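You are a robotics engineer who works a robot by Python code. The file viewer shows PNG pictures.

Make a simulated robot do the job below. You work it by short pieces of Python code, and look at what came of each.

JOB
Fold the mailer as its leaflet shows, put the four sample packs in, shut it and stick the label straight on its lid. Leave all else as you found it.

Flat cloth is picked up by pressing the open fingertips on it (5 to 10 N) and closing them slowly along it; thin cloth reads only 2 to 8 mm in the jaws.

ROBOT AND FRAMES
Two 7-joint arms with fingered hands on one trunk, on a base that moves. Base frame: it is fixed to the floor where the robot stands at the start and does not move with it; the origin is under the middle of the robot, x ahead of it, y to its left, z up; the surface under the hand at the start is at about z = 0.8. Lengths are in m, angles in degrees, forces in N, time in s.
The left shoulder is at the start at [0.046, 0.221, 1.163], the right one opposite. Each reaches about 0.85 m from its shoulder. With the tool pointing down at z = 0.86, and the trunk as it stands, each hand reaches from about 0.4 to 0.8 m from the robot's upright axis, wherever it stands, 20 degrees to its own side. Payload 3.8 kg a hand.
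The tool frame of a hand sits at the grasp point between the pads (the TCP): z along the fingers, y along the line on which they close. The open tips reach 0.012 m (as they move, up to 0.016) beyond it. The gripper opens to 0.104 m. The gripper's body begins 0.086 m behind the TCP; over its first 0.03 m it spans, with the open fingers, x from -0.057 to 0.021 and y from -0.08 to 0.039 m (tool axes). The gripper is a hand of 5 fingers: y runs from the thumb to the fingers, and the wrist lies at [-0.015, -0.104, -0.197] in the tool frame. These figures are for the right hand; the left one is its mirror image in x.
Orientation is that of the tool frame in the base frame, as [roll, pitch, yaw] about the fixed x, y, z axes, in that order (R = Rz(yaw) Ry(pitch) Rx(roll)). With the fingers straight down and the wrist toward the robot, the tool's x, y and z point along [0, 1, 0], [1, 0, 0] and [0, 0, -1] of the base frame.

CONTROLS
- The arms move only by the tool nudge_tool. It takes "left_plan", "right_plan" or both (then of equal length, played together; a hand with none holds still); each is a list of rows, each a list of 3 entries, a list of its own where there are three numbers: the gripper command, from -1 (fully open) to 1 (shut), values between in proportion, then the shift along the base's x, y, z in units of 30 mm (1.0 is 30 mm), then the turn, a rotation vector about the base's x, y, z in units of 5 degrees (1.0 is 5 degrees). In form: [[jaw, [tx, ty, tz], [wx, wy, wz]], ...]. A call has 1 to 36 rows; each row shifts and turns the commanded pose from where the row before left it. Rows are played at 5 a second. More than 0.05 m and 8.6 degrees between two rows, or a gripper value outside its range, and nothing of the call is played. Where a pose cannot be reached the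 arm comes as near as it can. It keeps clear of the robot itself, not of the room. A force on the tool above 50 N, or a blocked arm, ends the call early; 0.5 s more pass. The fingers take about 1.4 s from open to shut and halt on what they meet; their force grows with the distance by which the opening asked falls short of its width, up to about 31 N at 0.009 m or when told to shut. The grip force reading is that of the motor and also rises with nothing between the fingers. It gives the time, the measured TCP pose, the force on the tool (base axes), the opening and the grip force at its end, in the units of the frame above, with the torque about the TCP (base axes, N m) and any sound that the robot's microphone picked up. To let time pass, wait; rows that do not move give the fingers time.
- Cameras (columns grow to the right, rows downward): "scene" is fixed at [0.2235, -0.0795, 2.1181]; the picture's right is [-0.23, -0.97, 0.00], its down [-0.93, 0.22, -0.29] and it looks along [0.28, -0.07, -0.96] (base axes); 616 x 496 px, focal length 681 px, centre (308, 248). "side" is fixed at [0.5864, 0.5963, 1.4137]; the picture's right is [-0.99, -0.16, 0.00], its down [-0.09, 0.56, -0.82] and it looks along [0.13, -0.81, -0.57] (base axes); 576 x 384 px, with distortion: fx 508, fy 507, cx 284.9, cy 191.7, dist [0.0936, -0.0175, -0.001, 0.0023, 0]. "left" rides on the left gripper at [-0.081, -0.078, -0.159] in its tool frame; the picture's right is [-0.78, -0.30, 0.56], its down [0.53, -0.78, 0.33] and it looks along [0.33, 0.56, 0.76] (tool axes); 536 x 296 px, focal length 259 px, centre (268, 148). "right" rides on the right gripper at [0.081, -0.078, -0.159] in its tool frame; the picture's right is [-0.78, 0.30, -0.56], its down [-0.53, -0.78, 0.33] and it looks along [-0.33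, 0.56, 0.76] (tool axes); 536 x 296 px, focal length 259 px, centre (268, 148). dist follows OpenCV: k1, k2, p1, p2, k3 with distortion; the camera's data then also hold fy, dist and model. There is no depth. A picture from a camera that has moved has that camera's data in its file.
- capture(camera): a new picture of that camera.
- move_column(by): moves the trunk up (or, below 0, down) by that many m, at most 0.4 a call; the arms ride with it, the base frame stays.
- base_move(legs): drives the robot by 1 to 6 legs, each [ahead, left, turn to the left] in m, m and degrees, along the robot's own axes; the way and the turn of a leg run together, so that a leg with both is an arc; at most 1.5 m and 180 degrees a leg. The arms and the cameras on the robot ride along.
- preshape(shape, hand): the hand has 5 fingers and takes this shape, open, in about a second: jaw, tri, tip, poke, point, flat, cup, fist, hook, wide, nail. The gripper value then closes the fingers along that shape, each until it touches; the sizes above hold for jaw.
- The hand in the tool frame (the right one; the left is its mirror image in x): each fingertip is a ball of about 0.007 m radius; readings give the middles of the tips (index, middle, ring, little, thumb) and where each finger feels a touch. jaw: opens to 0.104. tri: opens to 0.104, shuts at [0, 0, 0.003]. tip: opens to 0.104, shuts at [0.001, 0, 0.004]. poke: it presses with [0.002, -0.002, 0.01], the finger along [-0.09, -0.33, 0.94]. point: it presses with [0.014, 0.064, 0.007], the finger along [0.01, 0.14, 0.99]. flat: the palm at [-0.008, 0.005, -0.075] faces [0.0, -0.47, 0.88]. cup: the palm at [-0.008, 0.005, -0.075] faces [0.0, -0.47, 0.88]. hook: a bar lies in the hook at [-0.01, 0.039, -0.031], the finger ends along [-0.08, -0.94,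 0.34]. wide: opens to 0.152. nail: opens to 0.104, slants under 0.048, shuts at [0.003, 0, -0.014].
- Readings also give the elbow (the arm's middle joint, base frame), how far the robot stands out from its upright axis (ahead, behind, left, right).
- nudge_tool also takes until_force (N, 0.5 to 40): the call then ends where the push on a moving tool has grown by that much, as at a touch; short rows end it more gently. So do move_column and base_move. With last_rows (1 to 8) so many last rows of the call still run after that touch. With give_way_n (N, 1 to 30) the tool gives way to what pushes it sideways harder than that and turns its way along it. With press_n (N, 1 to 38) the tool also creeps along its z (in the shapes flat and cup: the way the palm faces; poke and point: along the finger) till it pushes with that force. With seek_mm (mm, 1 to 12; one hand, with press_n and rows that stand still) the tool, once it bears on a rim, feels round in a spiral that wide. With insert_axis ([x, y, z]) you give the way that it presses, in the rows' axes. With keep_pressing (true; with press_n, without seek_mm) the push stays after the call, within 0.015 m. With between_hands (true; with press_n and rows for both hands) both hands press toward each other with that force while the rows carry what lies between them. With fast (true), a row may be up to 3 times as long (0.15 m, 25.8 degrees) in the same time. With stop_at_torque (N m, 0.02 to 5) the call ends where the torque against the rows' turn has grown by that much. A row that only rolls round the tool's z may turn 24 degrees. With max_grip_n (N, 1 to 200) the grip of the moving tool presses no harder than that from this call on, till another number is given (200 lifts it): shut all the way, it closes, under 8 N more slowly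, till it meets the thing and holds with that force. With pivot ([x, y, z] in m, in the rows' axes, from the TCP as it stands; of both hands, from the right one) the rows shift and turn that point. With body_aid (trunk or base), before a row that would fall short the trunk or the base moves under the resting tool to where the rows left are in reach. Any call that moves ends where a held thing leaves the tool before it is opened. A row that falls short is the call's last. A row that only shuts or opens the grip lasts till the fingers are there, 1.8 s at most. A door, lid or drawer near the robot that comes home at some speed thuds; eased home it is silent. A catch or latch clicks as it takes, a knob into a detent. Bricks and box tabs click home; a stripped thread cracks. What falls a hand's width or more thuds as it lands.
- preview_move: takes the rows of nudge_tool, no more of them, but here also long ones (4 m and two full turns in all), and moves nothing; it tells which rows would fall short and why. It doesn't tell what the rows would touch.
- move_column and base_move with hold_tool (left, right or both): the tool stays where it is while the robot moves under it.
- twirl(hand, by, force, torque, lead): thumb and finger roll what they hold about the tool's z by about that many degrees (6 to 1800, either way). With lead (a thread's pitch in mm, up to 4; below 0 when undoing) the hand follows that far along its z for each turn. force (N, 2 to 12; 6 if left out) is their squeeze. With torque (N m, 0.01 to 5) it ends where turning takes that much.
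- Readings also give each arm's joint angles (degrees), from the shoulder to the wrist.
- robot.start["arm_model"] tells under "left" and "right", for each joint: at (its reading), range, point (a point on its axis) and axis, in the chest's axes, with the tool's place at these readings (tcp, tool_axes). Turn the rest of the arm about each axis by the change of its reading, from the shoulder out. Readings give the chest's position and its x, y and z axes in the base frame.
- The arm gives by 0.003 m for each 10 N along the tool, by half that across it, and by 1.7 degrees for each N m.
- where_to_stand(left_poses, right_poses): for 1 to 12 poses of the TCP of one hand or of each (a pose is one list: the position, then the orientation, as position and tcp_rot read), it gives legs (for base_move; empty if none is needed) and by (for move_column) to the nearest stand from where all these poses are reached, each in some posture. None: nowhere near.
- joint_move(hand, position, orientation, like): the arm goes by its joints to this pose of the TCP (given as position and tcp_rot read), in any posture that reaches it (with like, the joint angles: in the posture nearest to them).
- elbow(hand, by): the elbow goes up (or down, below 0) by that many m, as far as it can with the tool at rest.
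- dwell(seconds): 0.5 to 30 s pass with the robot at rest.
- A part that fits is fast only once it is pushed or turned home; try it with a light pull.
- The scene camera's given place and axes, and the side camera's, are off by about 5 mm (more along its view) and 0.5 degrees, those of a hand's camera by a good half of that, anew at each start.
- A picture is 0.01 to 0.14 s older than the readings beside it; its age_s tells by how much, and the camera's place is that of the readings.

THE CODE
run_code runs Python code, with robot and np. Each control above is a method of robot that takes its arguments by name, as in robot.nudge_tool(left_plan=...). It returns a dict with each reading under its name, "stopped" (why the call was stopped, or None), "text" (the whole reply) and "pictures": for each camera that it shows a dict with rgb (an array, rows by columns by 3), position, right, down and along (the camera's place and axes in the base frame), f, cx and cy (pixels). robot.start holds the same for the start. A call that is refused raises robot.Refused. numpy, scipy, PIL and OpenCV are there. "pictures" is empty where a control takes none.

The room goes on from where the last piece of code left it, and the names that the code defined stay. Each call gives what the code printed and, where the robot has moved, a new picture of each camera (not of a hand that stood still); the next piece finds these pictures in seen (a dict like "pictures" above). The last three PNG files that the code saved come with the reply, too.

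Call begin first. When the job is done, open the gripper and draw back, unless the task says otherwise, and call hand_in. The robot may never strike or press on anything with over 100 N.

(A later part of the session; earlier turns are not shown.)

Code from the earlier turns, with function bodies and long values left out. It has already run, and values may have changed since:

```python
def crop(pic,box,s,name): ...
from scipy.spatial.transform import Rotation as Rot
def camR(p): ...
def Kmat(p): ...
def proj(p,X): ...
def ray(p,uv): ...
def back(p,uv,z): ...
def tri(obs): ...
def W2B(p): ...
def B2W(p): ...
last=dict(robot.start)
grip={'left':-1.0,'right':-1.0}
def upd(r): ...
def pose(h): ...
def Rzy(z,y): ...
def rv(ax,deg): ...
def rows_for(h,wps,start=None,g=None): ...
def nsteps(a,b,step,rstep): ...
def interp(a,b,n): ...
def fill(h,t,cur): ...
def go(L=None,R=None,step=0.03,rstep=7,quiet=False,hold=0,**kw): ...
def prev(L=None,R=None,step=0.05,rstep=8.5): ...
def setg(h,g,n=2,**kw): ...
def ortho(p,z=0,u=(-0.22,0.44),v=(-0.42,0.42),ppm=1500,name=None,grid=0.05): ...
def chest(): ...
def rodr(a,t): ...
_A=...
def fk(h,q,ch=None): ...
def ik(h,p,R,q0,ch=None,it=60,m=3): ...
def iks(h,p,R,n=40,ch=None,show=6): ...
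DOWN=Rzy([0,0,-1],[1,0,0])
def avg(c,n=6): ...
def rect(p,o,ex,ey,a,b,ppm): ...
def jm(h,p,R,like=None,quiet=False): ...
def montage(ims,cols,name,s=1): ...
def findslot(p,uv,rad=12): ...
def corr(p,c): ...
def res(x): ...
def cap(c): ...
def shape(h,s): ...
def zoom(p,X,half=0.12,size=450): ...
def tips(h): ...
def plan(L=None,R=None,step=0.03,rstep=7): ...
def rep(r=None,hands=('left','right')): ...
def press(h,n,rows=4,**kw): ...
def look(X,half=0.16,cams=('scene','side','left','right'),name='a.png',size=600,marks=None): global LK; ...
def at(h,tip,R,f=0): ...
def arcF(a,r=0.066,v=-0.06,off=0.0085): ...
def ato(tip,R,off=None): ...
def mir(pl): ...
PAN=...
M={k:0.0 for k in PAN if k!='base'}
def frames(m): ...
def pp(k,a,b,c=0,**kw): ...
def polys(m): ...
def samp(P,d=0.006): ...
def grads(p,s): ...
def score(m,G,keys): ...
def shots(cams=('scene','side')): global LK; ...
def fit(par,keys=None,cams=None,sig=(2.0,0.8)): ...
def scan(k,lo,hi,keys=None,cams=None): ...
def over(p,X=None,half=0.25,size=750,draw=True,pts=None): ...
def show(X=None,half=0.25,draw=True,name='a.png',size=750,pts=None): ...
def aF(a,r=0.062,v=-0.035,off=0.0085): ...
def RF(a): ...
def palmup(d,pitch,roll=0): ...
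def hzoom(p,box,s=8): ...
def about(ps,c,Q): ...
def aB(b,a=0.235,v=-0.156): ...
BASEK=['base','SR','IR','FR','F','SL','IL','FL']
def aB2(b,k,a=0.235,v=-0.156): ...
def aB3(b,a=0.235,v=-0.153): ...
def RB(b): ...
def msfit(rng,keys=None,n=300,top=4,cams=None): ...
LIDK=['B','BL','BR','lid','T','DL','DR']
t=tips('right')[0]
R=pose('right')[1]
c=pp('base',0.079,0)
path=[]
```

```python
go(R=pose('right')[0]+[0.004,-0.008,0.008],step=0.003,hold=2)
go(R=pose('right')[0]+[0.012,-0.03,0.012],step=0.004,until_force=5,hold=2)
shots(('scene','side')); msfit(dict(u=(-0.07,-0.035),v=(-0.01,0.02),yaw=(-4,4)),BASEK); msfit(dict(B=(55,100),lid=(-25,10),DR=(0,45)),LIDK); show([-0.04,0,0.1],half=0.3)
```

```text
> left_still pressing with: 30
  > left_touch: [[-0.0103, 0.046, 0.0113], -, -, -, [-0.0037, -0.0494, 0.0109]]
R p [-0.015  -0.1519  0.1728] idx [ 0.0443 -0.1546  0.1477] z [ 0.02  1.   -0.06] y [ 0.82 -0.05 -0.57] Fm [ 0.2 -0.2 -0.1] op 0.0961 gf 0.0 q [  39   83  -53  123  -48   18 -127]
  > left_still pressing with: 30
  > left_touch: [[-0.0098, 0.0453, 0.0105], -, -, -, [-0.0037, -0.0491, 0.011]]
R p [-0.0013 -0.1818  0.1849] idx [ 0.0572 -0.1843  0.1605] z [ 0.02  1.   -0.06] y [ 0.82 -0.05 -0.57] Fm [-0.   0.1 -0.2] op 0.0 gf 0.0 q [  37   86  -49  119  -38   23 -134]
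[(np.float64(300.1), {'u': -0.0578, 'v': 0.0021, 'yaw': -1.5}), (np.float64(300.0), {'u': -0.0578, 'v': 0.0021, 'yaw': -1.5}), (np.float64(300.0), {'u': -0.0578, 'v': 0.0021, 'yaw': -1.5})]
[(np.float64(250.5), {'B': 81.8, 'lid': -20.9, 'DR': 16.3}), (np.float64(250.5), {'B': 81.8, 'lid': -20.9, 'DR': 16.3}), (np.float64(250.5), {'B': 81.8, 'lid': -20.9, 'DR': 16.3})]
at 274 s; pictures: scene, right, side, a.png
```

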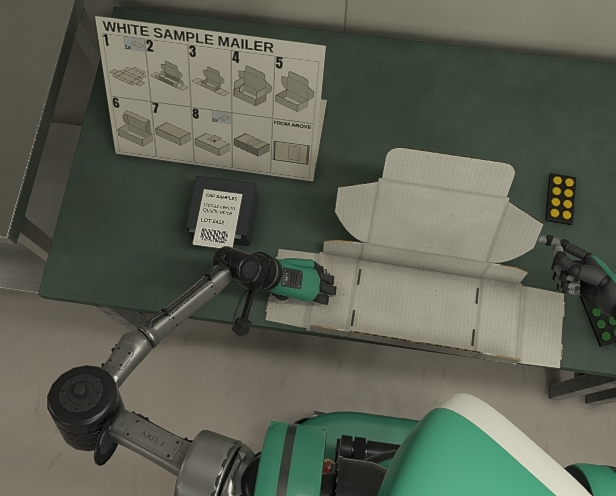

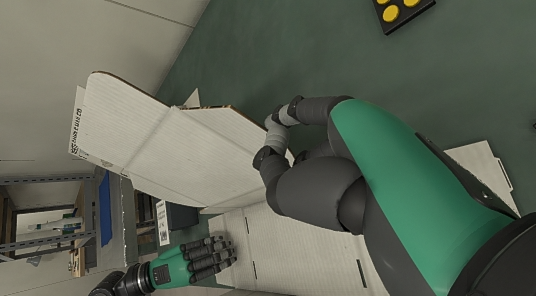

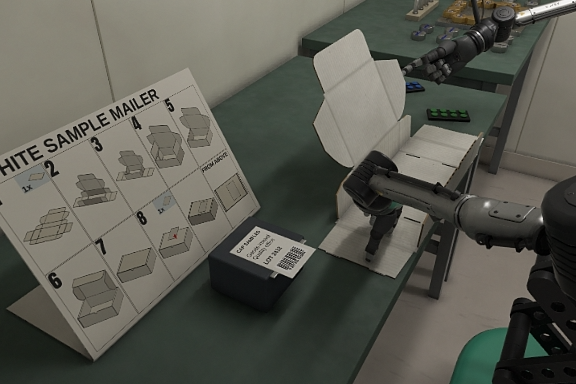

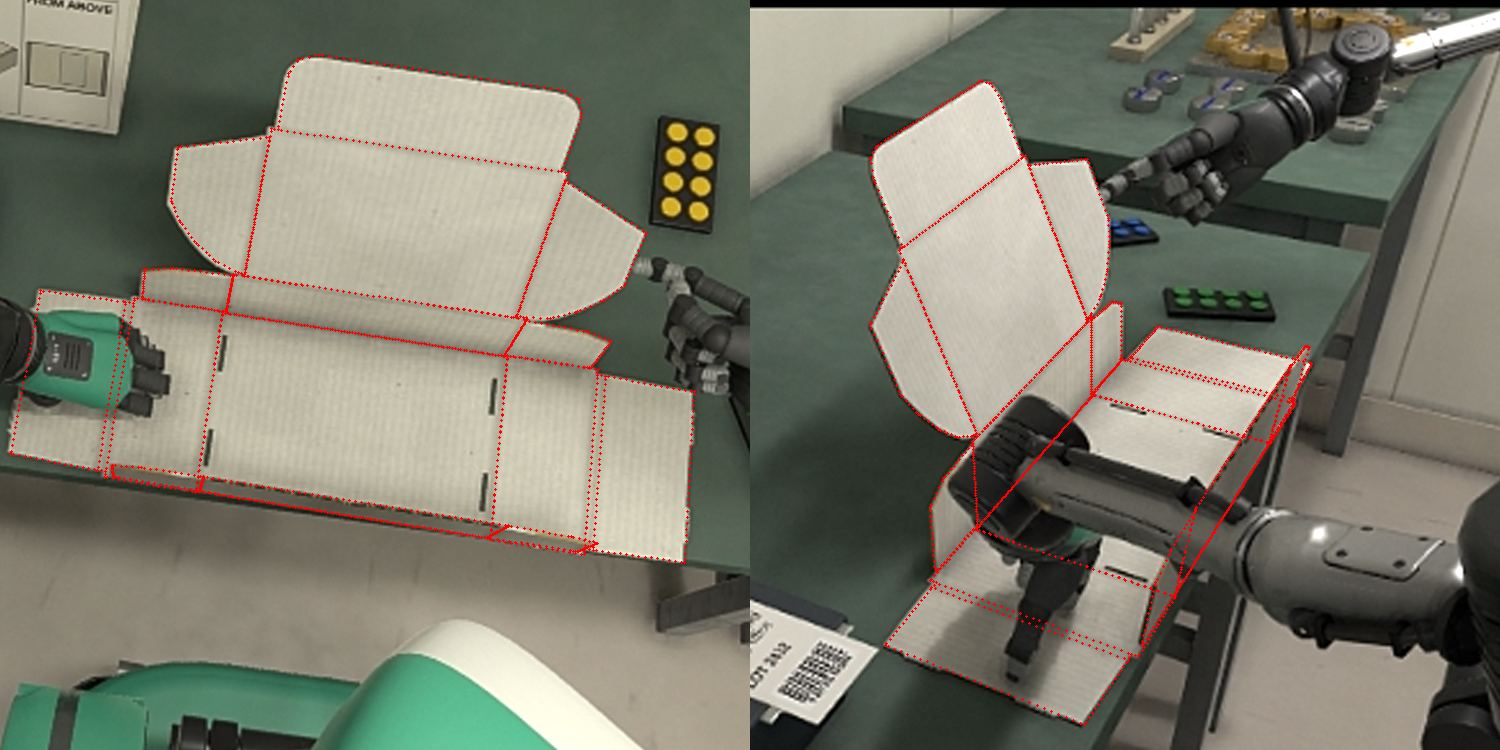

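```python
go(R=pose('right')[0]+[0.0,-0.07,0.03],quiet=True)
shape('right','flat'); FT=np.array(last['right_fingertips']); print(FT)
go(L=[pose('left')[0]+[0,0,0.02]],quiet=True)
grip['left']=-0.7
RLh=rv([0,0,1],M['yaw'])@rv([0,1,0],-10)@Rzy([0,0,-1],[0.0,-1,0])
t=pp('base',-0.036,0.0); print(t)
go(L=[(t+[0,0.1,0.035],RLh),(t+[0,0,0.03],RLh)],quiet=True)
go(L=t+[0,0,0.0],step=0.003,until_force=4,quiet=True); press('left',28,rows=6); print(tips('left'),B2W(last['left_elbow']))
FD=np.array([0,0.745,0.667]); FN=np.array([0,-0.667,0.745]); FB=np.c_[np.cross(FD,FN),FD,FN]
def flatR(f,n):
    f=np.array(f,float);f/=np.linalg.norm(f);n=np.array(n,float);n-=f*(n@f);n/=np.linalg.norm(n)
    return np.c_[np.cross(f,n),f,n]@FB.T
def flatB(b,yaw,plane,pitch=25,r=0.074,v=-0.07):
    R=rv([0,0,1],M['yaw'])@rv([0,1,0],90-plane)@rv([0,0,1],yaw)@flatR([0,np.cos(np.radians(pitch)),-np.sin(np.radians(pitch))],[-1,0,0])
    p=pp('B',0.079+r,v,-0.0085,B=b)-R@FT[1]
    Fr=frames({**M,'B':b})['B']; loc=(p+FT@R.T-Fr[1])@Fr[0]
    m=(loc[1:4,2]+0.0085).max(); p=p-Fr[0][:,2]*m; loc[:,2]-=m
    return (p,R),loc
for b,yw,pl in ((70,10,85),(90,14,90),(110,20,100),(130,24,114)):
    ps,loc=flatB(b,yw,pl); print(b,np.round(loc-[0.079,0,0],3).tolist()); iks('right',*ps,show=2)
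```

```text
[[ 0.0123  0.0965 -0.024 ]
 [-0.011   0.0993 -0.0124]
 [-0.0328  0.091  -0.0169]
 [-0.0524  0.0656 -0.0258]
 [ 0.0412  0.0558 -0.0474]]
[-0.0938  0.003   0.003 ]
STOPPED: stopped in row 8 (left hand): the force on the tool changed by as much as was asked; the commanded pose now lies on the row's line, as far along as the tool got
  > left_touch: [[-0.0097, 0.0558, 0.01], -, -, -, -]
L p [-0.0932  0.0019  0.0142] idx [-0.0995 -0.0488  0.0088] z [ 0.17 -0.01 -0.98] y [-0.03 -1.    0.  ] F [0.1 1.  1.3] op 0.0883 gf 0.2 q [ 74  49 -92 122  70 -43 -23]
  > left_still pressing with: 28
  > left_touch: [[-0.0101, 0.0561, 0.01], -, -, -, [-0.0031, -0.0594, 0.0086]]
L p [-0.0934  0.0015  0.0138] idx [-0.0999 -0.0492  0.009 ] z [ 0.17 -0.02 -0.98] y [-0.03 -1.    0.02] Fm [-3.8  4.2 22. ] op 0.0883 gf 0.1 q [ 73  49 -92 121  71 -42 -24]
[[-0.0999 -0.0492  0.009 ]
 [-0.0833 -0.05    0.013 ]
 [-0.0673 -0.0514  0.0188]
 [-0.0552 -0.0512  0.0385]
 [-0.0917  0.0542  0.0103]] [-0.2229  0.4099  0.2714]
70 [[0.1, -0.068, -0.008], [0.074, -0.07, -0.008], [0.059, -0.088, -0.013], [0.051, -0.12, -0.011], [0.143, -0.099, 0.008]]
21 [ 57  37 -52  64 125 -93   4] elbow [-0.22 -0.39  0.22] wrist [ 0.1  -0.32  0.18]
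6 [  45   23  -19   64   98 -108   10] elbow [-0.23 -0.34  0.16] wrist [ 0.1  -0.32  0.18]
90 [[0.099, -0.067, -0.015], [0.074, -0.07, -0.009], [0.058, -0.088, -0.011], [0.051, -0.12, -0.008], [0.145, -0.098, -0.013]]
28 [ 65  45 -69  72 136 -87  -3] elbow [-0.22 -0.42  0.25] wrist [ 0.08 -0.31  0.19]
21 [ 54  40 -49  72 123 -93   2] elbow [-0.23 -0.41  0.21] wrist [ 0.08 -0.31  0.19]
110 [[0.098, -0.067, -0.019], [0.074, -0.07, -0.008], [0.058, -0.087, -0.01], [0.05, -0.12, -0.009], [0.143, -0.098, -0.028]]
30 [ 63  49 -67  81 130 -85 -10] elbow [-0.24 -0.44  0.25] wrist [ 0.06 -0.31  0.2 ]
21 [ 102   46 -125   81  -15   72  150] elbow [-0.2  -0.43  0.36] wrist [ 0.06 -0.31  0.2 ]
130 [[0.097, -0.066, -0.021], [0.074, -0.07, -0.008], [0.057, -0.087, -0.009], [0.049, -0.119, -0.01], [0.14, -0.097, -0.037]]
33 [ 50  52 -53  93 117 -81 -14] elbow [-0.27 -0.45  0.23] wrist [ 0.02 -0.3   0.21]
21 [  94   56 -111   93  -34   64  150] elbow [-0.23 -0.46  0.34] wrist [ 0.02 -0.3   0.21]
at 283 s; pictures: scene, right, left, side
```

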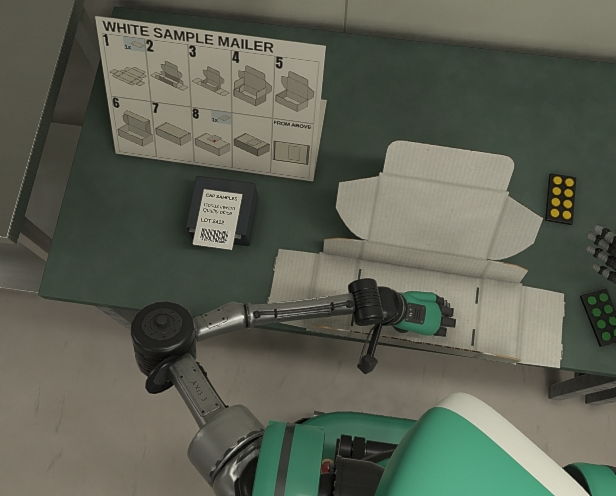

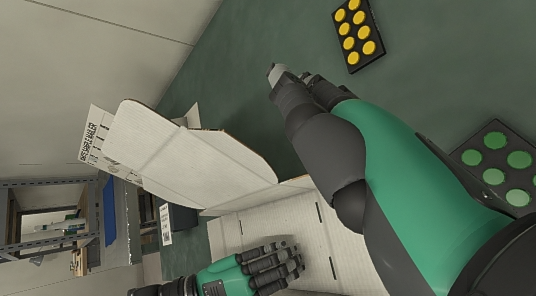

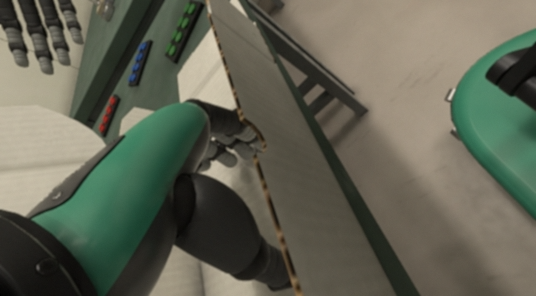

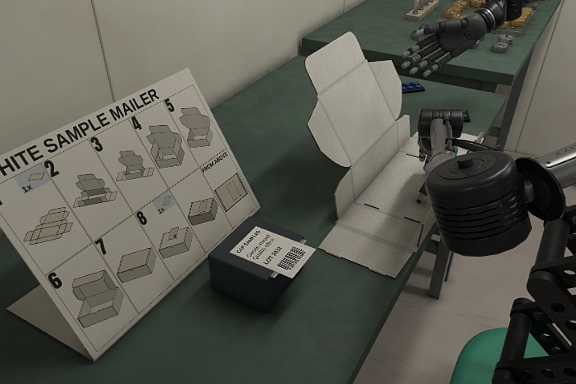

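```python
def FBp(b): return flatB(b,np.interp(b,[60,90,130],[8,15,28]),np.interp(b,[60,95,130],[74,82,113]),pitch=22,r=0.069,v=-0.062)
for b in (60,80,100,130): print(b,np.round(FBp(b)[1]-[0.079,0,0],3).tolist())
p0,R0=FBp(60)[0]
path=[(p0+[-0.01,-0.16,0.08],R0),(p0+[0.0,-0.11,0.02],R0),(p0,R0)]
prev(R=path)
go(R=path[:1]); print(tips('right'),B2W(last['right_elbow']))
```

```text
60 [[0.095, -0.061, -0.009], [0.069, -0.062, -0.008], [0.053, -0.079, -0.013], [0.043, -0.11, -0.009], [0.137, -0.094, 0.007]]
80 [[0.094, -0.061, -0.018], [0.069, -0.062, -0.011], [0.052, -0.079, -0.012], [0.043, -0.111, -0.008], [0.138, -0.094, -0.017]]
100 [[0.092, -0.06, -0.024], [0.069, -0.062, -0.012], [0.052, -0.079, -0.011], [0.043, -0.111, -0.008], [0.135, -0.093, -0.035]]
130 [[0.091, -0.059, -0.022], [0.069, -0.062, -0.008], [0.051, -0.078, -0.009], [0.041, -0.109, -0.012], [0.132, -0.092, -0.041]]
right hand would fall short: row 10 (row 10: joint 6, 7 at its end (1 is at the shoulder); short by 0.01 m and 0.0 degrees; another posture of the arm reaches the last pose; with body_aid the robot looks for a place from which the rows are in reach)
right fingertips at the last pose, as now bent (base frame): [[0.554, -0.451, 0.882], [0.552, -0.449, 0.857], [0.54, -0.463, 0.841], [0.525, -0.489, 0.83], [0.548, -0.484, 0.924]]
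  > left_still pressing with: 28
  > left_touch: [[-0.0097, 0.0564, 0.01], -, -, -, [-0.0031, -0.0595, 0.01]]
R p [-0.0052 -0.2892  0.1924] idx [ 0.0658 -0.225   0.1626] z [-0.84  0.55 -0.01] y [ 0.5   0.75 -0.43] F [-0.4  0.3  0.5] op 0.0 gf 0.1 q [  66   45  -50   46  -46  116 -172]
[[ 0.0658 -0.225   0.1626]
 [ 0.062  -0.2241  0.1372]
 [ 0.0559 -0.2407  0.1221]
 [ 0.0505 -0.2714  0.1105]
 [ 0.0713 -0.2581  0.2048]] [-0.213  -0.4245  0.259 ]
at 286 s; pictures: scene, right, side
```

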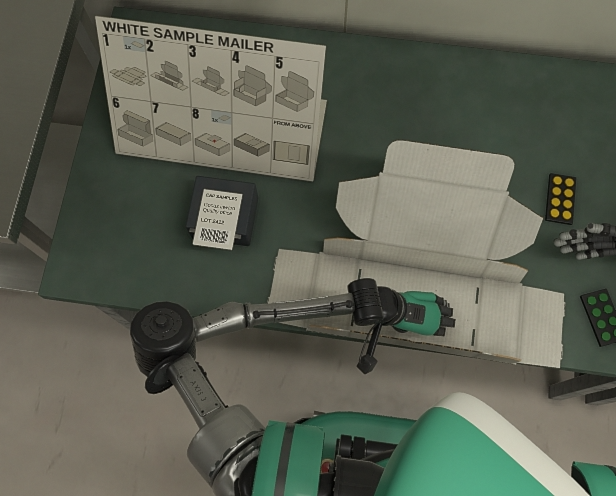

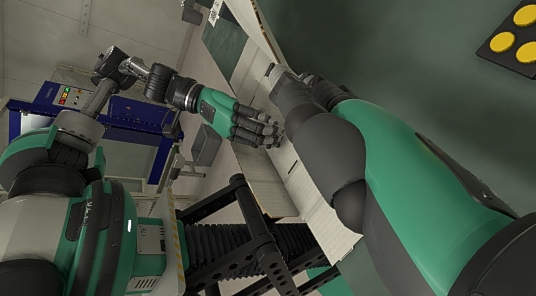

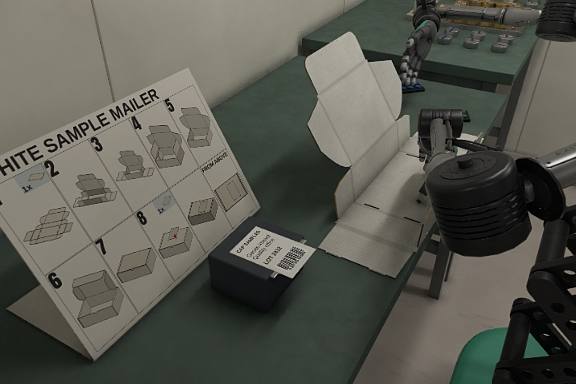

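```python
def sweep(h,q1,q0=None,n=10):
    q0=np.array(last[h+'_joint angles']) if q0 is None else q0
    for s in np.linspace(0,1,n+1):
        p,R,J,_=fk(h,q0+(np.array(q1)-q0)*s); T=p+np.array(last[h+'_fingertips'])@R.T; cam=p+R@np.array([0.081 if h=='right' else -0.081,-0.078,-0.159])
        print(round(s,1),'tip',np.round(T[1] if last[h+'_shape']=='flat' else T[0],2),'tcp',np.round(p,2),'cam',np.round(cam,2),'wr',np.round(J[5],2),'el',np.round(J[3],2))
go(R=(pose('right')[0]+[-0.08,-0.07,0.1],None))
pt=p0+[-0.07,-0.22,0.17]
qs=iks('right',pt,R0); 
q1=[q for q in qs if q[5]<0 and abs(q[6])<90][0]; sweep('right',q1)
```

```text
> left_still pressing with: 28
  > left_touch: [[-0.0097, 0.0569, 0.0104], -, -, -, [-0.0035, -0.0594, 0.0106]]
R p [-0.0845 -0.3597  0.2937] idx [-0.0135 -0.2955  0.2643] z [-0.84  0.55 -0.02] y [ 0.5   0.76 -0.42] F [0.  1.1 0.6] op 0.0 gf 0.0 q [  78   71  -70   68  -24  115 -168]
3 [-51 127  21  63   9 112 164] elbow [-0.25 -0.46  0.44] wrist [ 0.05 -0.54  0.31]
Traceback (most recent call last):
  File "code49", line 10, in <module>
    q1=[q for q in qs if q[5]<0 and abs(q[6])<90][0]; sweep('right',q1)
       ~~~~~~~~~~~~~~~~~~~~~~~~~~~~~~~~~~~~~~~~~~^^^
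IndexError: list index out of range
at 288 s; pictures: scene, right, side
```

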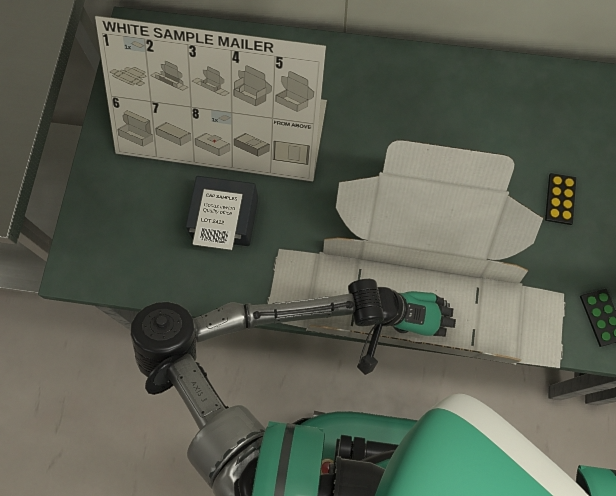

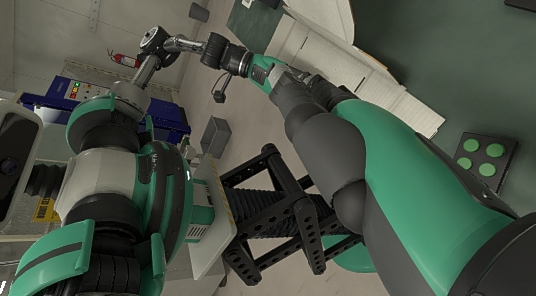

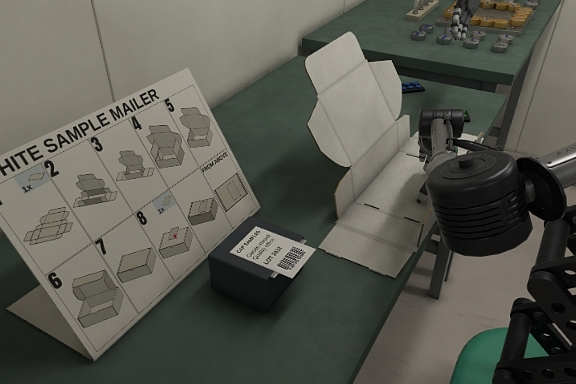

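```python
Rn=rv([0,0,1],20)@DOWN; pn=np.array([-0.05,-0.45,0.22])
q1,e=ik('right',pn,Rn,[53,75,-60,106,90,-60,0]); print(q1,e); sweep('right',q1)
def track(h,wps,q0,ch=None,show=True):
    q=np.array(q0,float); cur=fk(h,q,ch)[:2]; rg=_A[h][5]; worst=999
    for w in wps:
        for p,R in interp(cur,w,nsteps(cur,w,0.03,8)):
            q,e=ik(h,p,R,q+0.08*(rg.mean(1)-q)*(np.minimum(q-rg[:,0],rg[:,1]-q)<25),ch); worst=min(worst,np.minimum(q-rg[:,0],rg[:,1]-q).min() if e<1e-3 else -e*1000)
        cur=w
        if show: print(np.round(q).astype(int),'err %.4f'%e,'el',np.round(fk(h,q,ch)[2][3],2))
    print('worst margin',round(worst,1)); return q
Ra=rv([0,0,1],-25)@R0
appr=[(p0+[0.01,-0.16,0.08],Ra),(p0+[0.005,-0.07,0.01],rv([0,0,1],-8)@R0),(p0,R0)]
track('right',appr+[FBp(b)[0] for b in (80,100,130)],q1)
```

```text
[ 58.8847 111.103  -51.1232 114.3711 112.3353 -51.0581 -15.9313] 5.432582345494651e-06
0.0 tip [-0.02 -0.29  0.24] tcp [-0.08 -0.36  0.29] cam [ 0.03 -0.48  0.4 ] wr [ 0.03 -0.55  0.33] el [-0.3  -0.5   0.33]
0.1 tip [ 0.04 -0.29  0.29] tcp [-0.04 -0.34  0.35] cam [ 0.05 -0.5   0.42] wr [ 0.01 -0.56  0.33] el [-0.32 -0.51  0.34]
0.2 tip [ 0.08 -0.3   0.34] tcp [ 0.01 -0.35  0.41] cam [ 0.06 -0.53  0.42] wr [-0.01 -0.56  0.34] el [-0.34 -0.52  0.34]
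0.3 tip [ 0.12 -0.33  0.38] tcp [ 0.06 -0.38  0.46] cam [ 0.06 -0.57  0.4 ] wr [-0.03 -0.56  0.35] el [-0.36 -0.52  0.35]
0.4 tip [ 0.15 -0.37  0.41] tcp [ 0.1  -0.44  0.48] cam [ 0.05 -0.59  0.37] wr [-0.05 -0.56  0.36] el [-0.37 -0.52  0.36]
0.5 tip [ 0.16 -0.41  0.43] tcp [ 0.13 -0.5   0.47] cam [ 0.03 -0.6   0.34] wr [-0.06 -0.55  0.37] el [-0.39 -0.53  0.36]
0.6 tip [ 0.17 -0.44  0.42] tcp [ 0.14 -0.54  0.43] cam [-0.01 -0.57  0.31] wr [-0.08 -0.55  0.38] el [-0.41 -0.53  0.38]
0.7 tip [ 0.17 -0.46  0.39] tcp [ 0.12 -0.56  0.37] cam [-0.05 -0.53  0.29] wr [-0.1  -0.54  0.39] el [-0.43 -0.53  0.39]
0.8 tip [ 0.15 -0.47  0.35] tcp [ 0.09 -0.55  0.3 ] cam [-0.1  -0.48  0.31] wr [-0.11 -0.53  0.4 ] el [-0.44 -0.52  0.4 ]
0.9 tip [ 0.11 -0.46  0.29] tcp [ 0.03 -0.51  0.25] cam [-0.13 -0.43  0.34] wr [-0.13 -0.51  0.41] el [-0.46 -0.52  0.41]
1.0 tip [ 0.05 -0.42  0.24] tcp [-0.05 -0.45  0.22] cam [-0.15 -0.4   0.38] wr [-0.14 -0.5   0.42] el [-0.47 -0.51  0.43]
[ 51  60 -43  67 143 -88  16] err 0.0002 el [-0.29 -0.48  0.26]
[ 57  41 -51  54 134 -97   8] err 0.0000 el [-0.23 -0.41  0.22]
[ 61  32 -58  51 133 -97   7] err 0.0000 el [-0.2  -0.37  0.22]
[ 61  35 -59  56 133 -97   3] err 0.0000 el [-0.2  -0.38  0.22]
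[ 61  38 -61  63 132 -96  -3] err 0.0000 el [-0.21 -0.39  0.23]
[ 60  49 -64  85 123 -84 -20] err 0.0000 el [-0.24 -0.44  0.24]
worst margin 17.5
at 288 s; pictures: none, as the robot has not moved
```

```python
jm('right',pn,Rn,q1)
prev(R=appr)
go(R=appr[:1],quiet=True)
go(R=appr[1:],step=0.012,until_force=4,hold=2)
shots(('scene','side')); show([0,0,0.08],half=0.25)
```

```text
> left_still pressing with: 28
  > left_touch: [[-0.0104, 0.0571, 0.0105], -, -, -, [-0.0037, -0.0589, 0.0104]]
R p [-0.0506 -0.4501  0.2191] idx [ 0.0358 -0.4056  0.2432] z [ 0. -0. -1.] y [0.94 0.34 0.  ] F [-0.  -0.2 -0.6] op 0.0 gf 0.1 q [ 58 112 -50 115 112 -51 -16]
every row is in reach
right fingertips at the last pose, as now bent (base frame): [[0.555, -0.448, 0.882], [0.552, -0.446, 0.857], [0.542, -0.459, 0.84], [0.525, -0.486, 0.83], [0.549, -0.481, 0.925]]
  > left_still pressing with: 28
  > left_touch: [[-0.0091, 0.056, 0.0101], -, -, -, [-0.0036, -0.0602, 0.0089]]
R p [ 0.002  -0.1283  0.1099] idx [ 0.0723 -0.0636  0.0803] z [-0.84  0.54 -0.01] y [ 0.49  0.76 -0.43] Fm [0.2 0.2 0.4] op 0.0 gf 0.1 q [ 60  32 -56  52 132 -97   8]
at 303 s; pictures: scene, right, side, a.png
```

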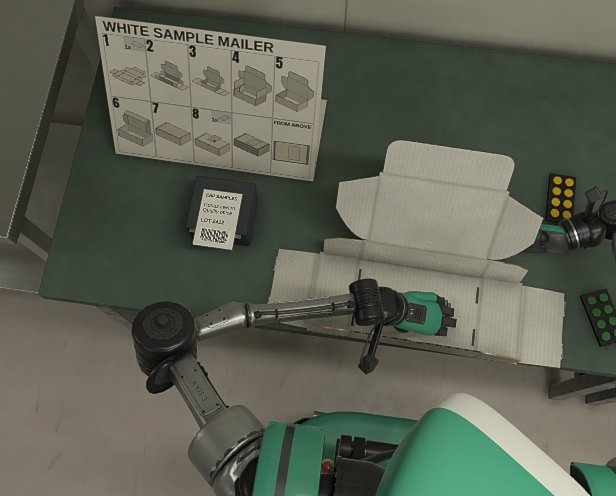

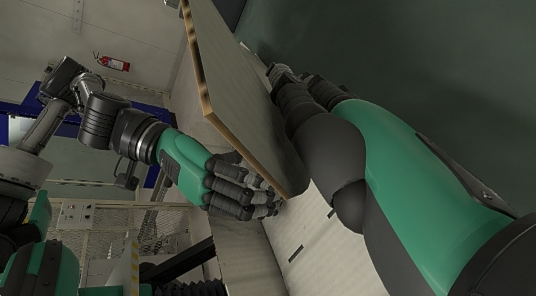

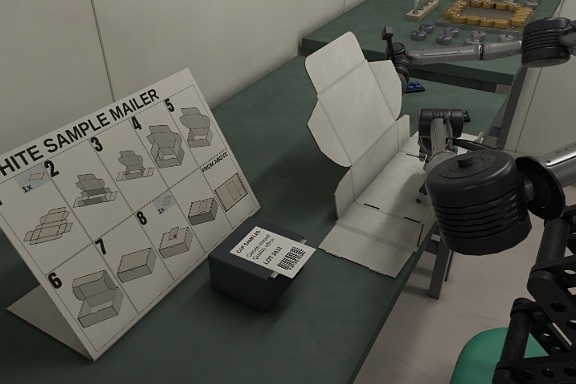

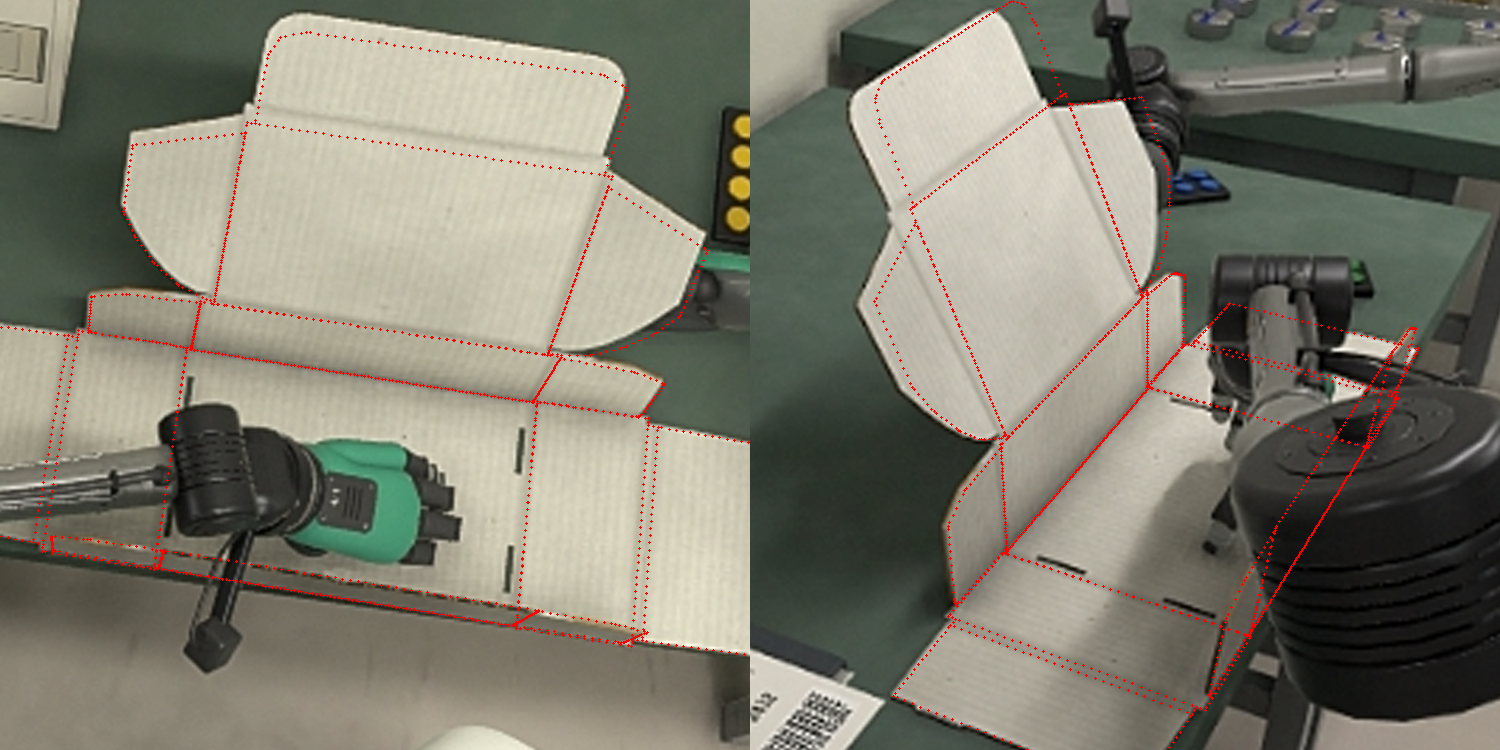

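```python
fit(['B','lid','DR'],LIDK)
go(R=[FBp(b)[0] for b in np.arange(64,126,4)],hold=2)
shots(('scene','side','left')); fit(['u','v','yaw'],BASEK); msfit(dict(B=(105,135),lid=(-35,5),DR=(0,35)),LIDK); show([-0.04,0,0.08],half=0.25)
```

```text
{'B': 77.6, 'lid': -20.5, 'DR': 16.6}
  > left_still pressing with: 28
  > left_touch: [[-0.0092, 0.0565, 0.01], -, -, -, [-0.0033, -0.0602, 0.0094]]
  > right_touch: [-, -, -, -, [0.0452, 0.0583, -0.0389]]
R p [-0.0639 -0.1442  0.0879] idx [-0.012  -0.0589  0.0947] z [-0.81  0.25 -0.53] y [ 0.39  0.9  -0.17] Fm [ 0.8 -0.1  0.4] op 0.0 gf 0.1 q [ 56  45 -57  81 121 -89 -15]
{'u': -0.0569, 'v': 0.0024, 'yaw': -1.5}
[(np.float64(239.2), {'B': 105.6, 'lid': 1.1, 'DR': 24.6}), (np.float64(237.3), {'B': 105.6, 'lid': 1.1, 'DR': 18.8}), (np.float64(236.9), {'B': 105.6, 'lid': 1.1, 'DR': 17.3})]
at 307 s; pictures: scene, right, side, a.png
```

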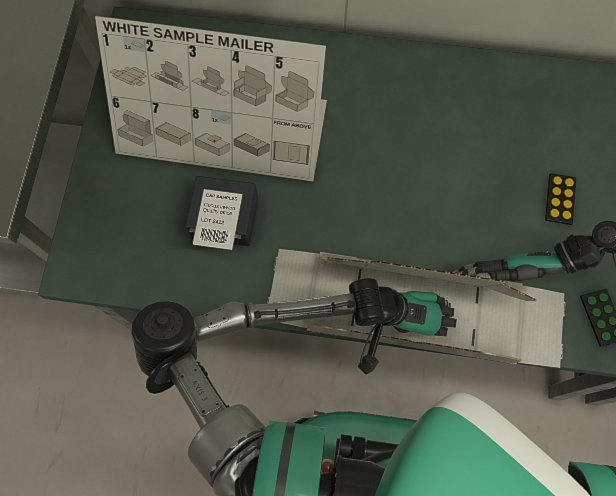

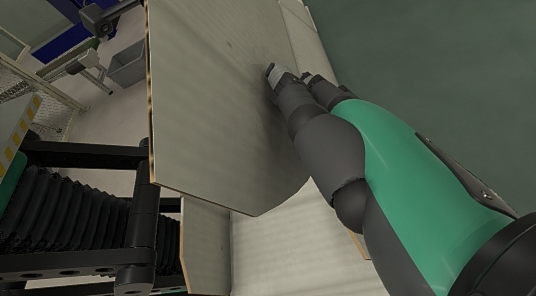

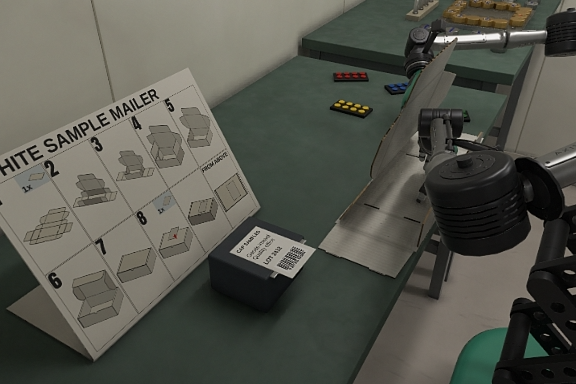

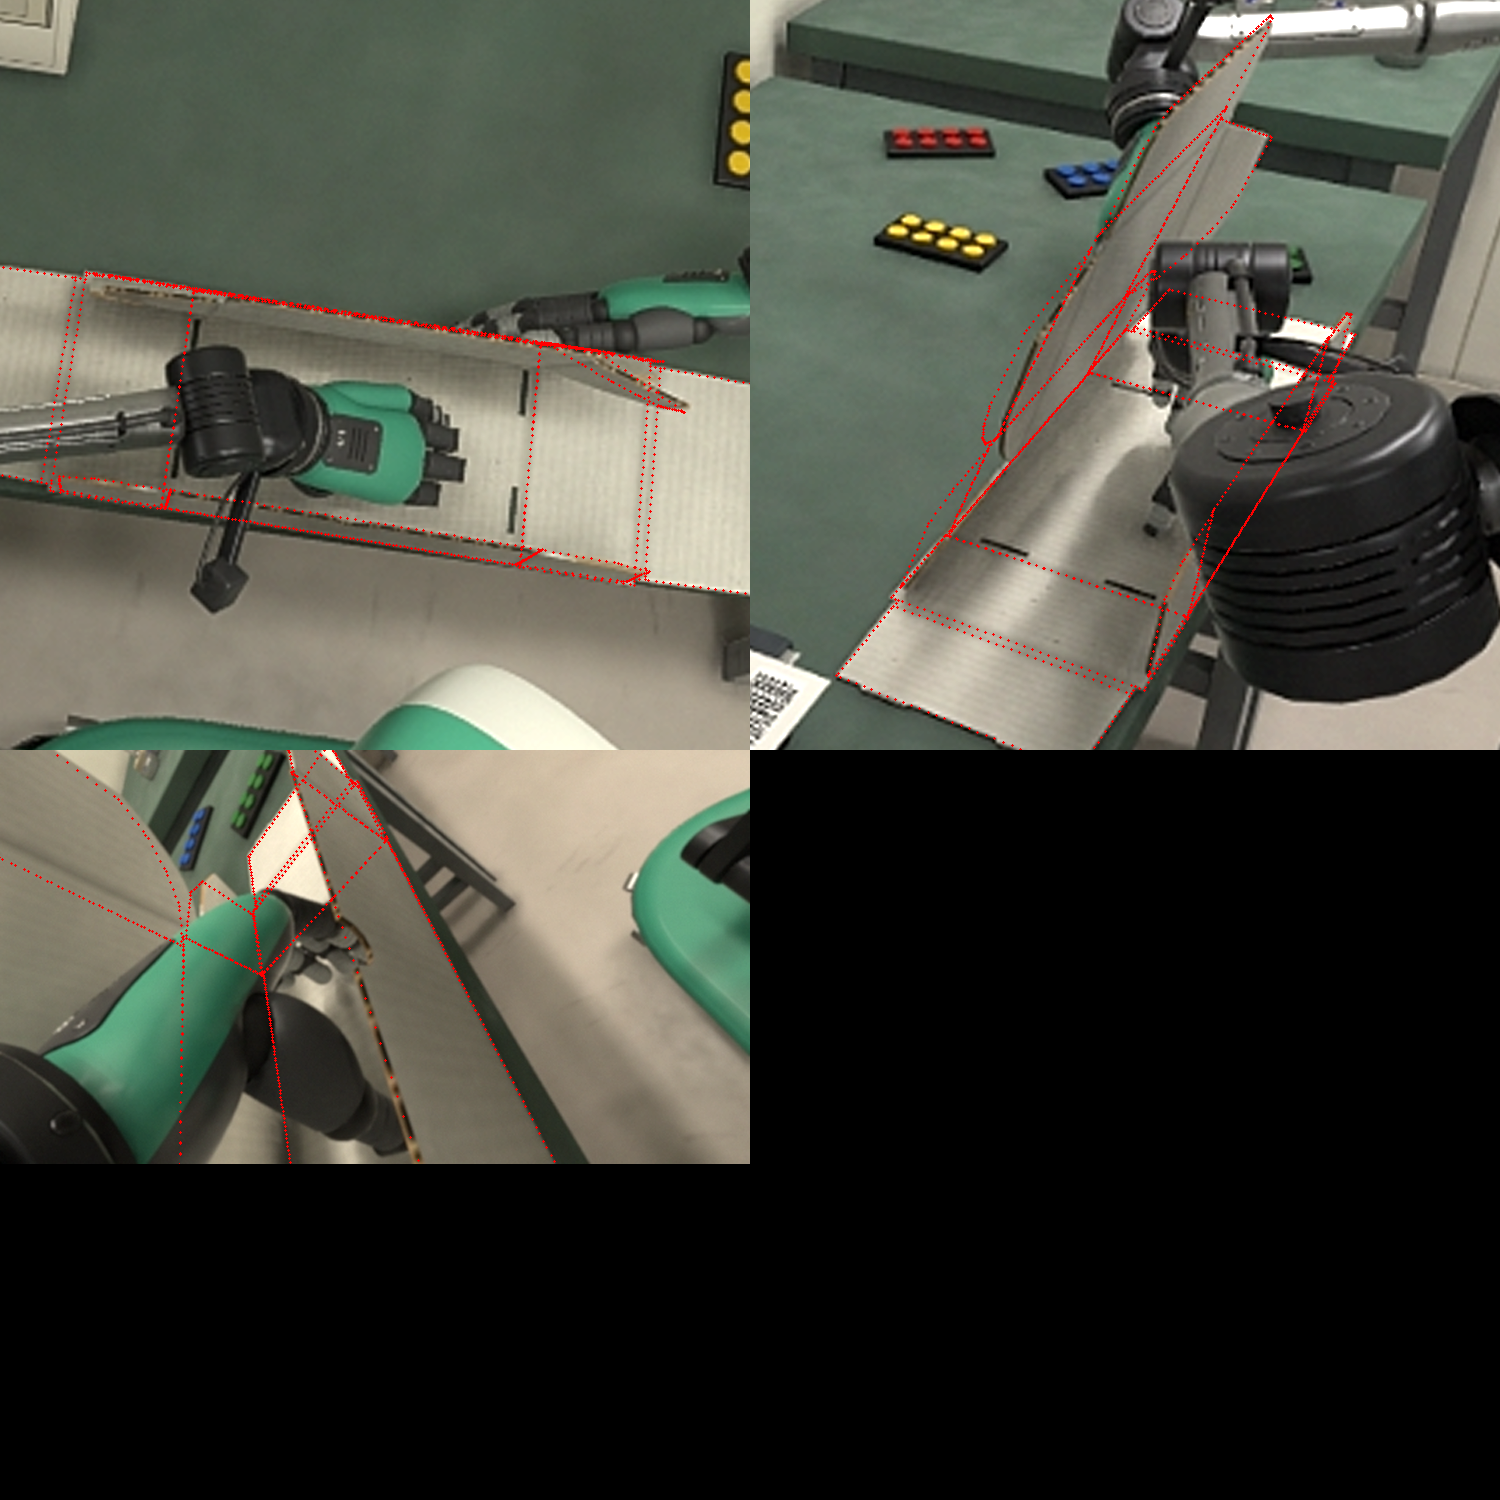

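```python
print(tips('right'))
shots(('scene','side','right','left'))
G=[(LK[c],grads(LK[c],0.8)) for c in LK]
tab=np.array([[score({**M,'B':b,'lid':l},G,['B','BL','BR','lid','T','DL','DR']) for l in range(-30,6,3)] for b in range(104,132,2)]); print(np.round(tab).astype(int))
M.update(B=120,lid=-17,DR=22); fit(['B','lid','DR'],LIDK,sig=(1.2,0.8)); show([-0.02,0.03,0.08],half=0.18)
```

```text
[[-0.012  -0.0589  0.0947]
 [-0.0013 -0.0572  0.0708]
 [ 0.0081 -0.0738  0.0571]
 [ 0.019  -0.1035  0.0479]
 [-0.0208 -0.0913  0.1361]]
[[188 190 193 193 191 197 200 197 209 212 211 249]
 [195 198 201 200 205 205 204 219 223 220 262 239]
 [194 198 199 204 201 201 214 215 218 243 232 221]
 [191 192 197 195 198 212 211 217 240 224 212 206]
 [191 195 192 196 206 207 210 231 218 209 200 203]
 [196 196 202 212 214 218 233 231 214 205 209 207]
 [196 206 217 217 222 234 233 214 209 210 209 210]
 [231 234 234 238 247 253 237 225 224 225 227 218]
 [212 211 216 224 233 214 202 205 205 205 196 199]
 [197 203 212 218 196 189 191 193 190 185 188 187]
 [199 208 206 191 186 186 190 185 183 187 184 182]
 [214 207 197 193 194 197 195 197 199 191 191 197]
 [210 200 195 199 203 203 203 199 193 196 198 201]
 [200 194 204 203 203 201 195 193 196 200 200 204]]
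{'B': 115.4, 'lid': -12.3, 'DR': 17.3}
at 307 s; pictures: a.png
```

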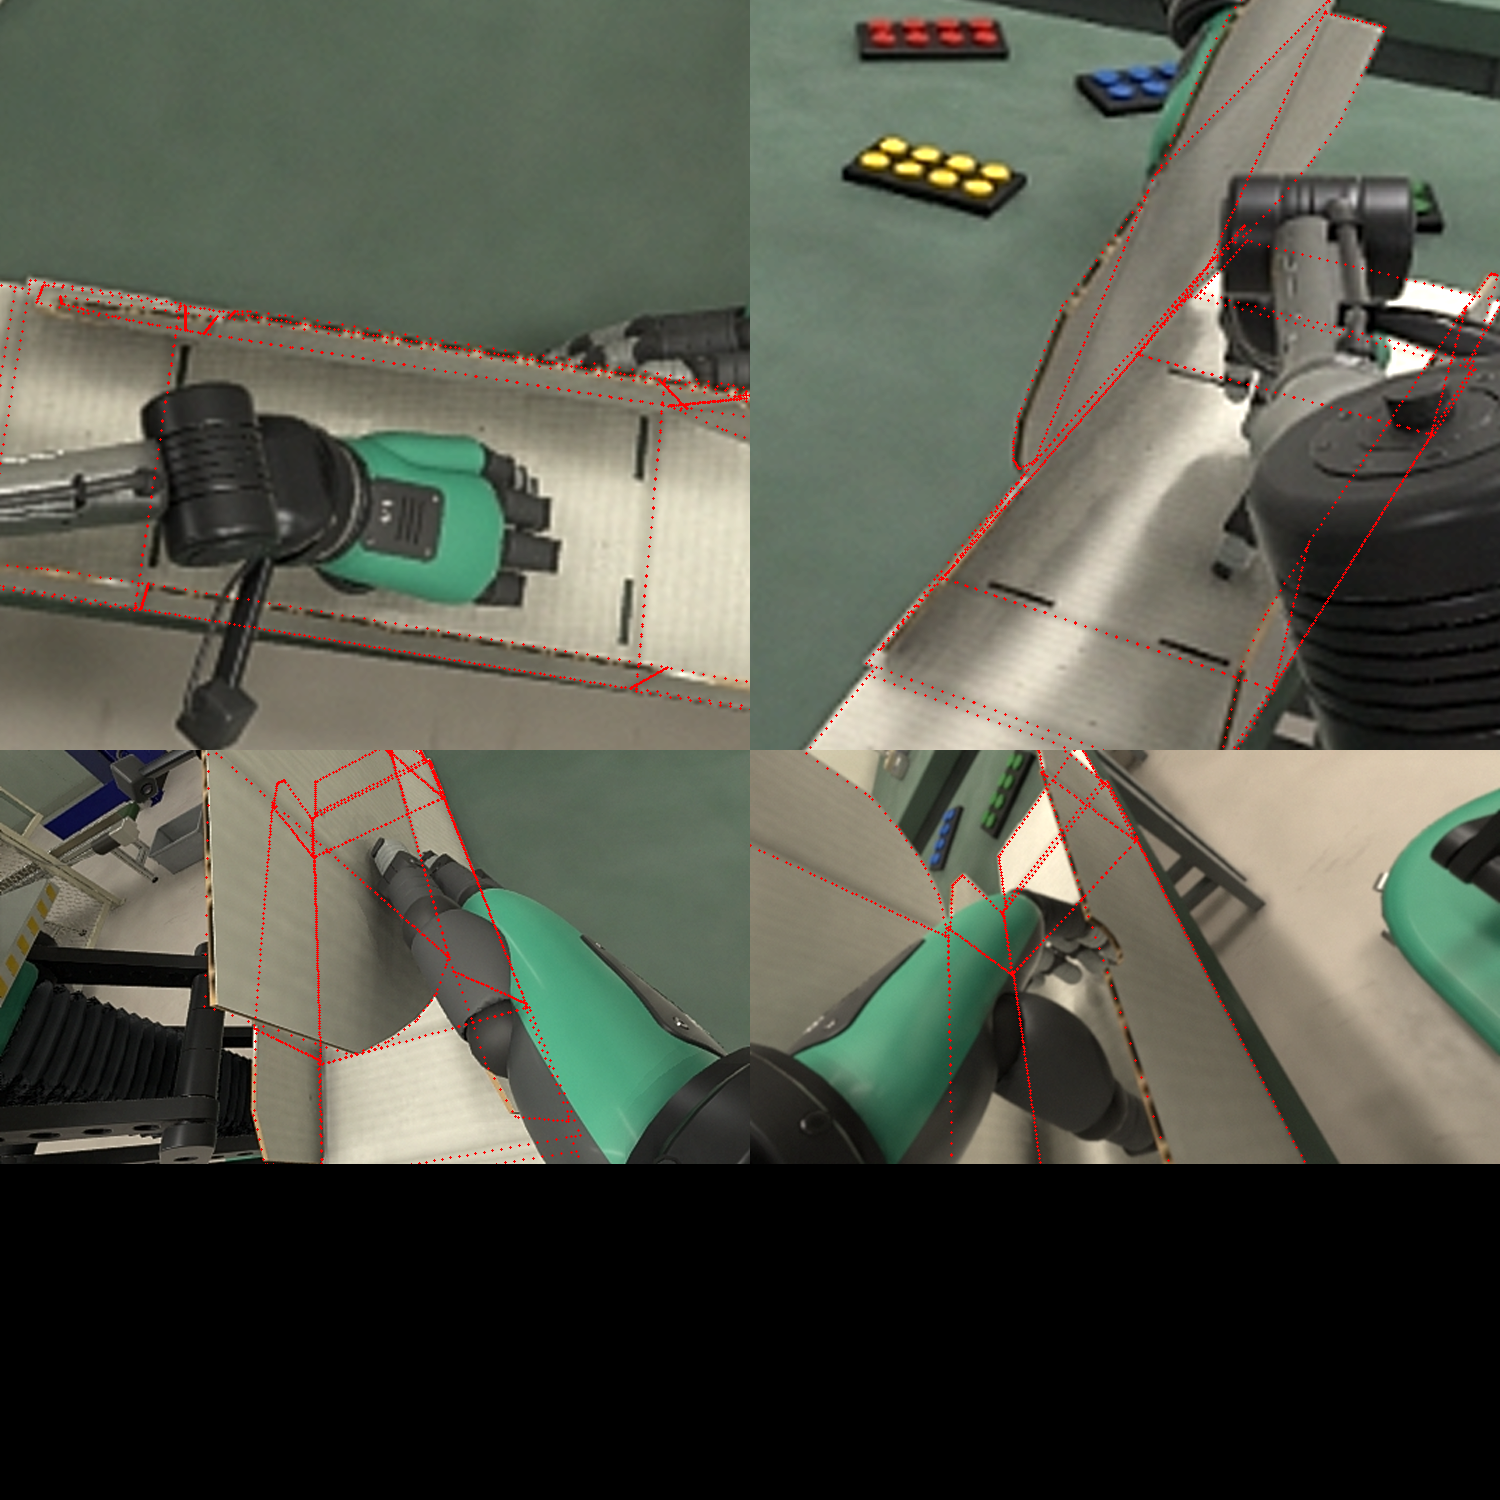

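```python
ps,loc=FBp(124); print(ps[0],pose('right')[0],np.degrees(Rot.from_matrix(ps[1]@pose('right')[1].T).as_rotvec())); print(ps[0]+FT@ps[1].T); print(loc); print(np.array(last['right_fingertips'])-FT); print(M)
```

```text
[-0.0648 -0.1436  0.0851] [-0.0639 -0.1442  0.0879] [-0.0474  0.3565 -0.0456]
[[-0.0128 -0.0582  0.0909]
 [-0.0111 -0.0608  0.065 ]
 [-0.0013 -0.0771  0.0506]
 [ 0.0044 -0.109   0.0434]
 [-0.022  -0.0907  0.1344]]
[[ 0.1705 -0.0594 -0.0216]
 [ 0.148  -0.062  -0.0085]
 [ 0.1304 -0.0779 -0.0089]
 [ 0.1207 -0.1098 -0.0104]
 [ 0.2113 -0.0922 -0.039 ]]
[[ 0.0004 -0.0003 -0.0003]
 [-0.0002  0.0068 -0.0076]
 [ 0.0003  0.0061 -0.0076]
 [-0.0027  0.0105 -0.0101]
 [-0.0015  0.0005  0.0002]]
{'F': 89, 'B': 115.42552982190415, 'FL': 0.0, 'FR': 0.0, 'BL': 0.0, 'BR': 0.0, 'lid': -12.325785789292254, 'DL': 0.0, 'DR': 17.25225030086376, 'T': 0, 'SL': -0.07127630303708667, 'SR': 0.39741716979113956, 'sL': 0.0, 'sR': 0.0, 'IL': 0.0, 'IR': 0.0, 'u': -0.05691675182655641, 'v': 0.002401586287957754, 'yaw': -1.5242380610363968, 'z': 0.0, 'pitch': 0, 'roll': 0}
at 307 s; pictures: none, as the robot has not moved
```

```python
def FBp(b): return flatB(b,np.interp(b,[60,90,130],[8,15,28]),np.interp(b,[60,95,130,145],[74,82,113,120]),pitch=22,r=0.069,v=-0.062)
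go(R=[FBp(b)[0] for b in (127,130,133,136)],hold=2)
shots(('scene','side','right','left')); M.update(B=126,lid=-14); fit(['B','lid','DR'],LIDK,sig=(1.2,0.8)); show([-0.02,0.03,0.08],half=0.18,name='b.png')
go(R=[FBp(b)[0] for b in np.arange(130,59,-5)],hold=4)
shots(('scene','side')); msfit(dict(B=(75,100),lid=(-30,-5),DR=(5,30)),LIDK);show([0,0,0.08],half=0.25)
```

```text
> left_still pressing with: 28
  > left_touch: [[-0.0091, 0.0562, 0.0103], -, -, -, [-0.0016, -0.0599, 0.009]]
  > right_touch: [-, -, -, -, [0.0484, 0.06, -0.0412]]
R p [-0.0751 -0.1443  0.0726] idx [-0.0245 -0.0577  0.0851] z [-0.74  0.23 -0.63] y [ 0.39  0.91 -0.13] Fm [4.2 0.3 3. ] op 0.0 gf 0.0 q [ 53  49 -56  88 117 -84 -18]
{'B': 127.2, 'lid': -18.4, 'DR': 16.0}
  > left_still pressing with: 28
  > left_touch: [[-0.0084, 0.0559, 0.0102], -, -, -, [-0.002, -0.0601, 0.0086]]
R p [ 0.0024 -0.1271  0.1077] idx [ 0.0733 -0.0612  0.0784] z [-0.85  0.52 -0.01] y [ 0.48  0.77 -0.42] Fm [ 0.4  0.2 -0.2] op 0.0 gf 0.0 q [ 61  32 -58  50 133 -97   6]
[(np.float64(258.7), {'B': 89.7, 'lid': -17.7, 'DR': 16.7}), (np.float64(258.7), {'B': 89.8, 'lid': -17.7, 'DR': 16.6}), (np.float64(258.7), {'B': 89.7, 'lid': -17.7, 'DR': 16.7})]
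at 313 s; pictures: scene, right, side, b.png, a.png
```

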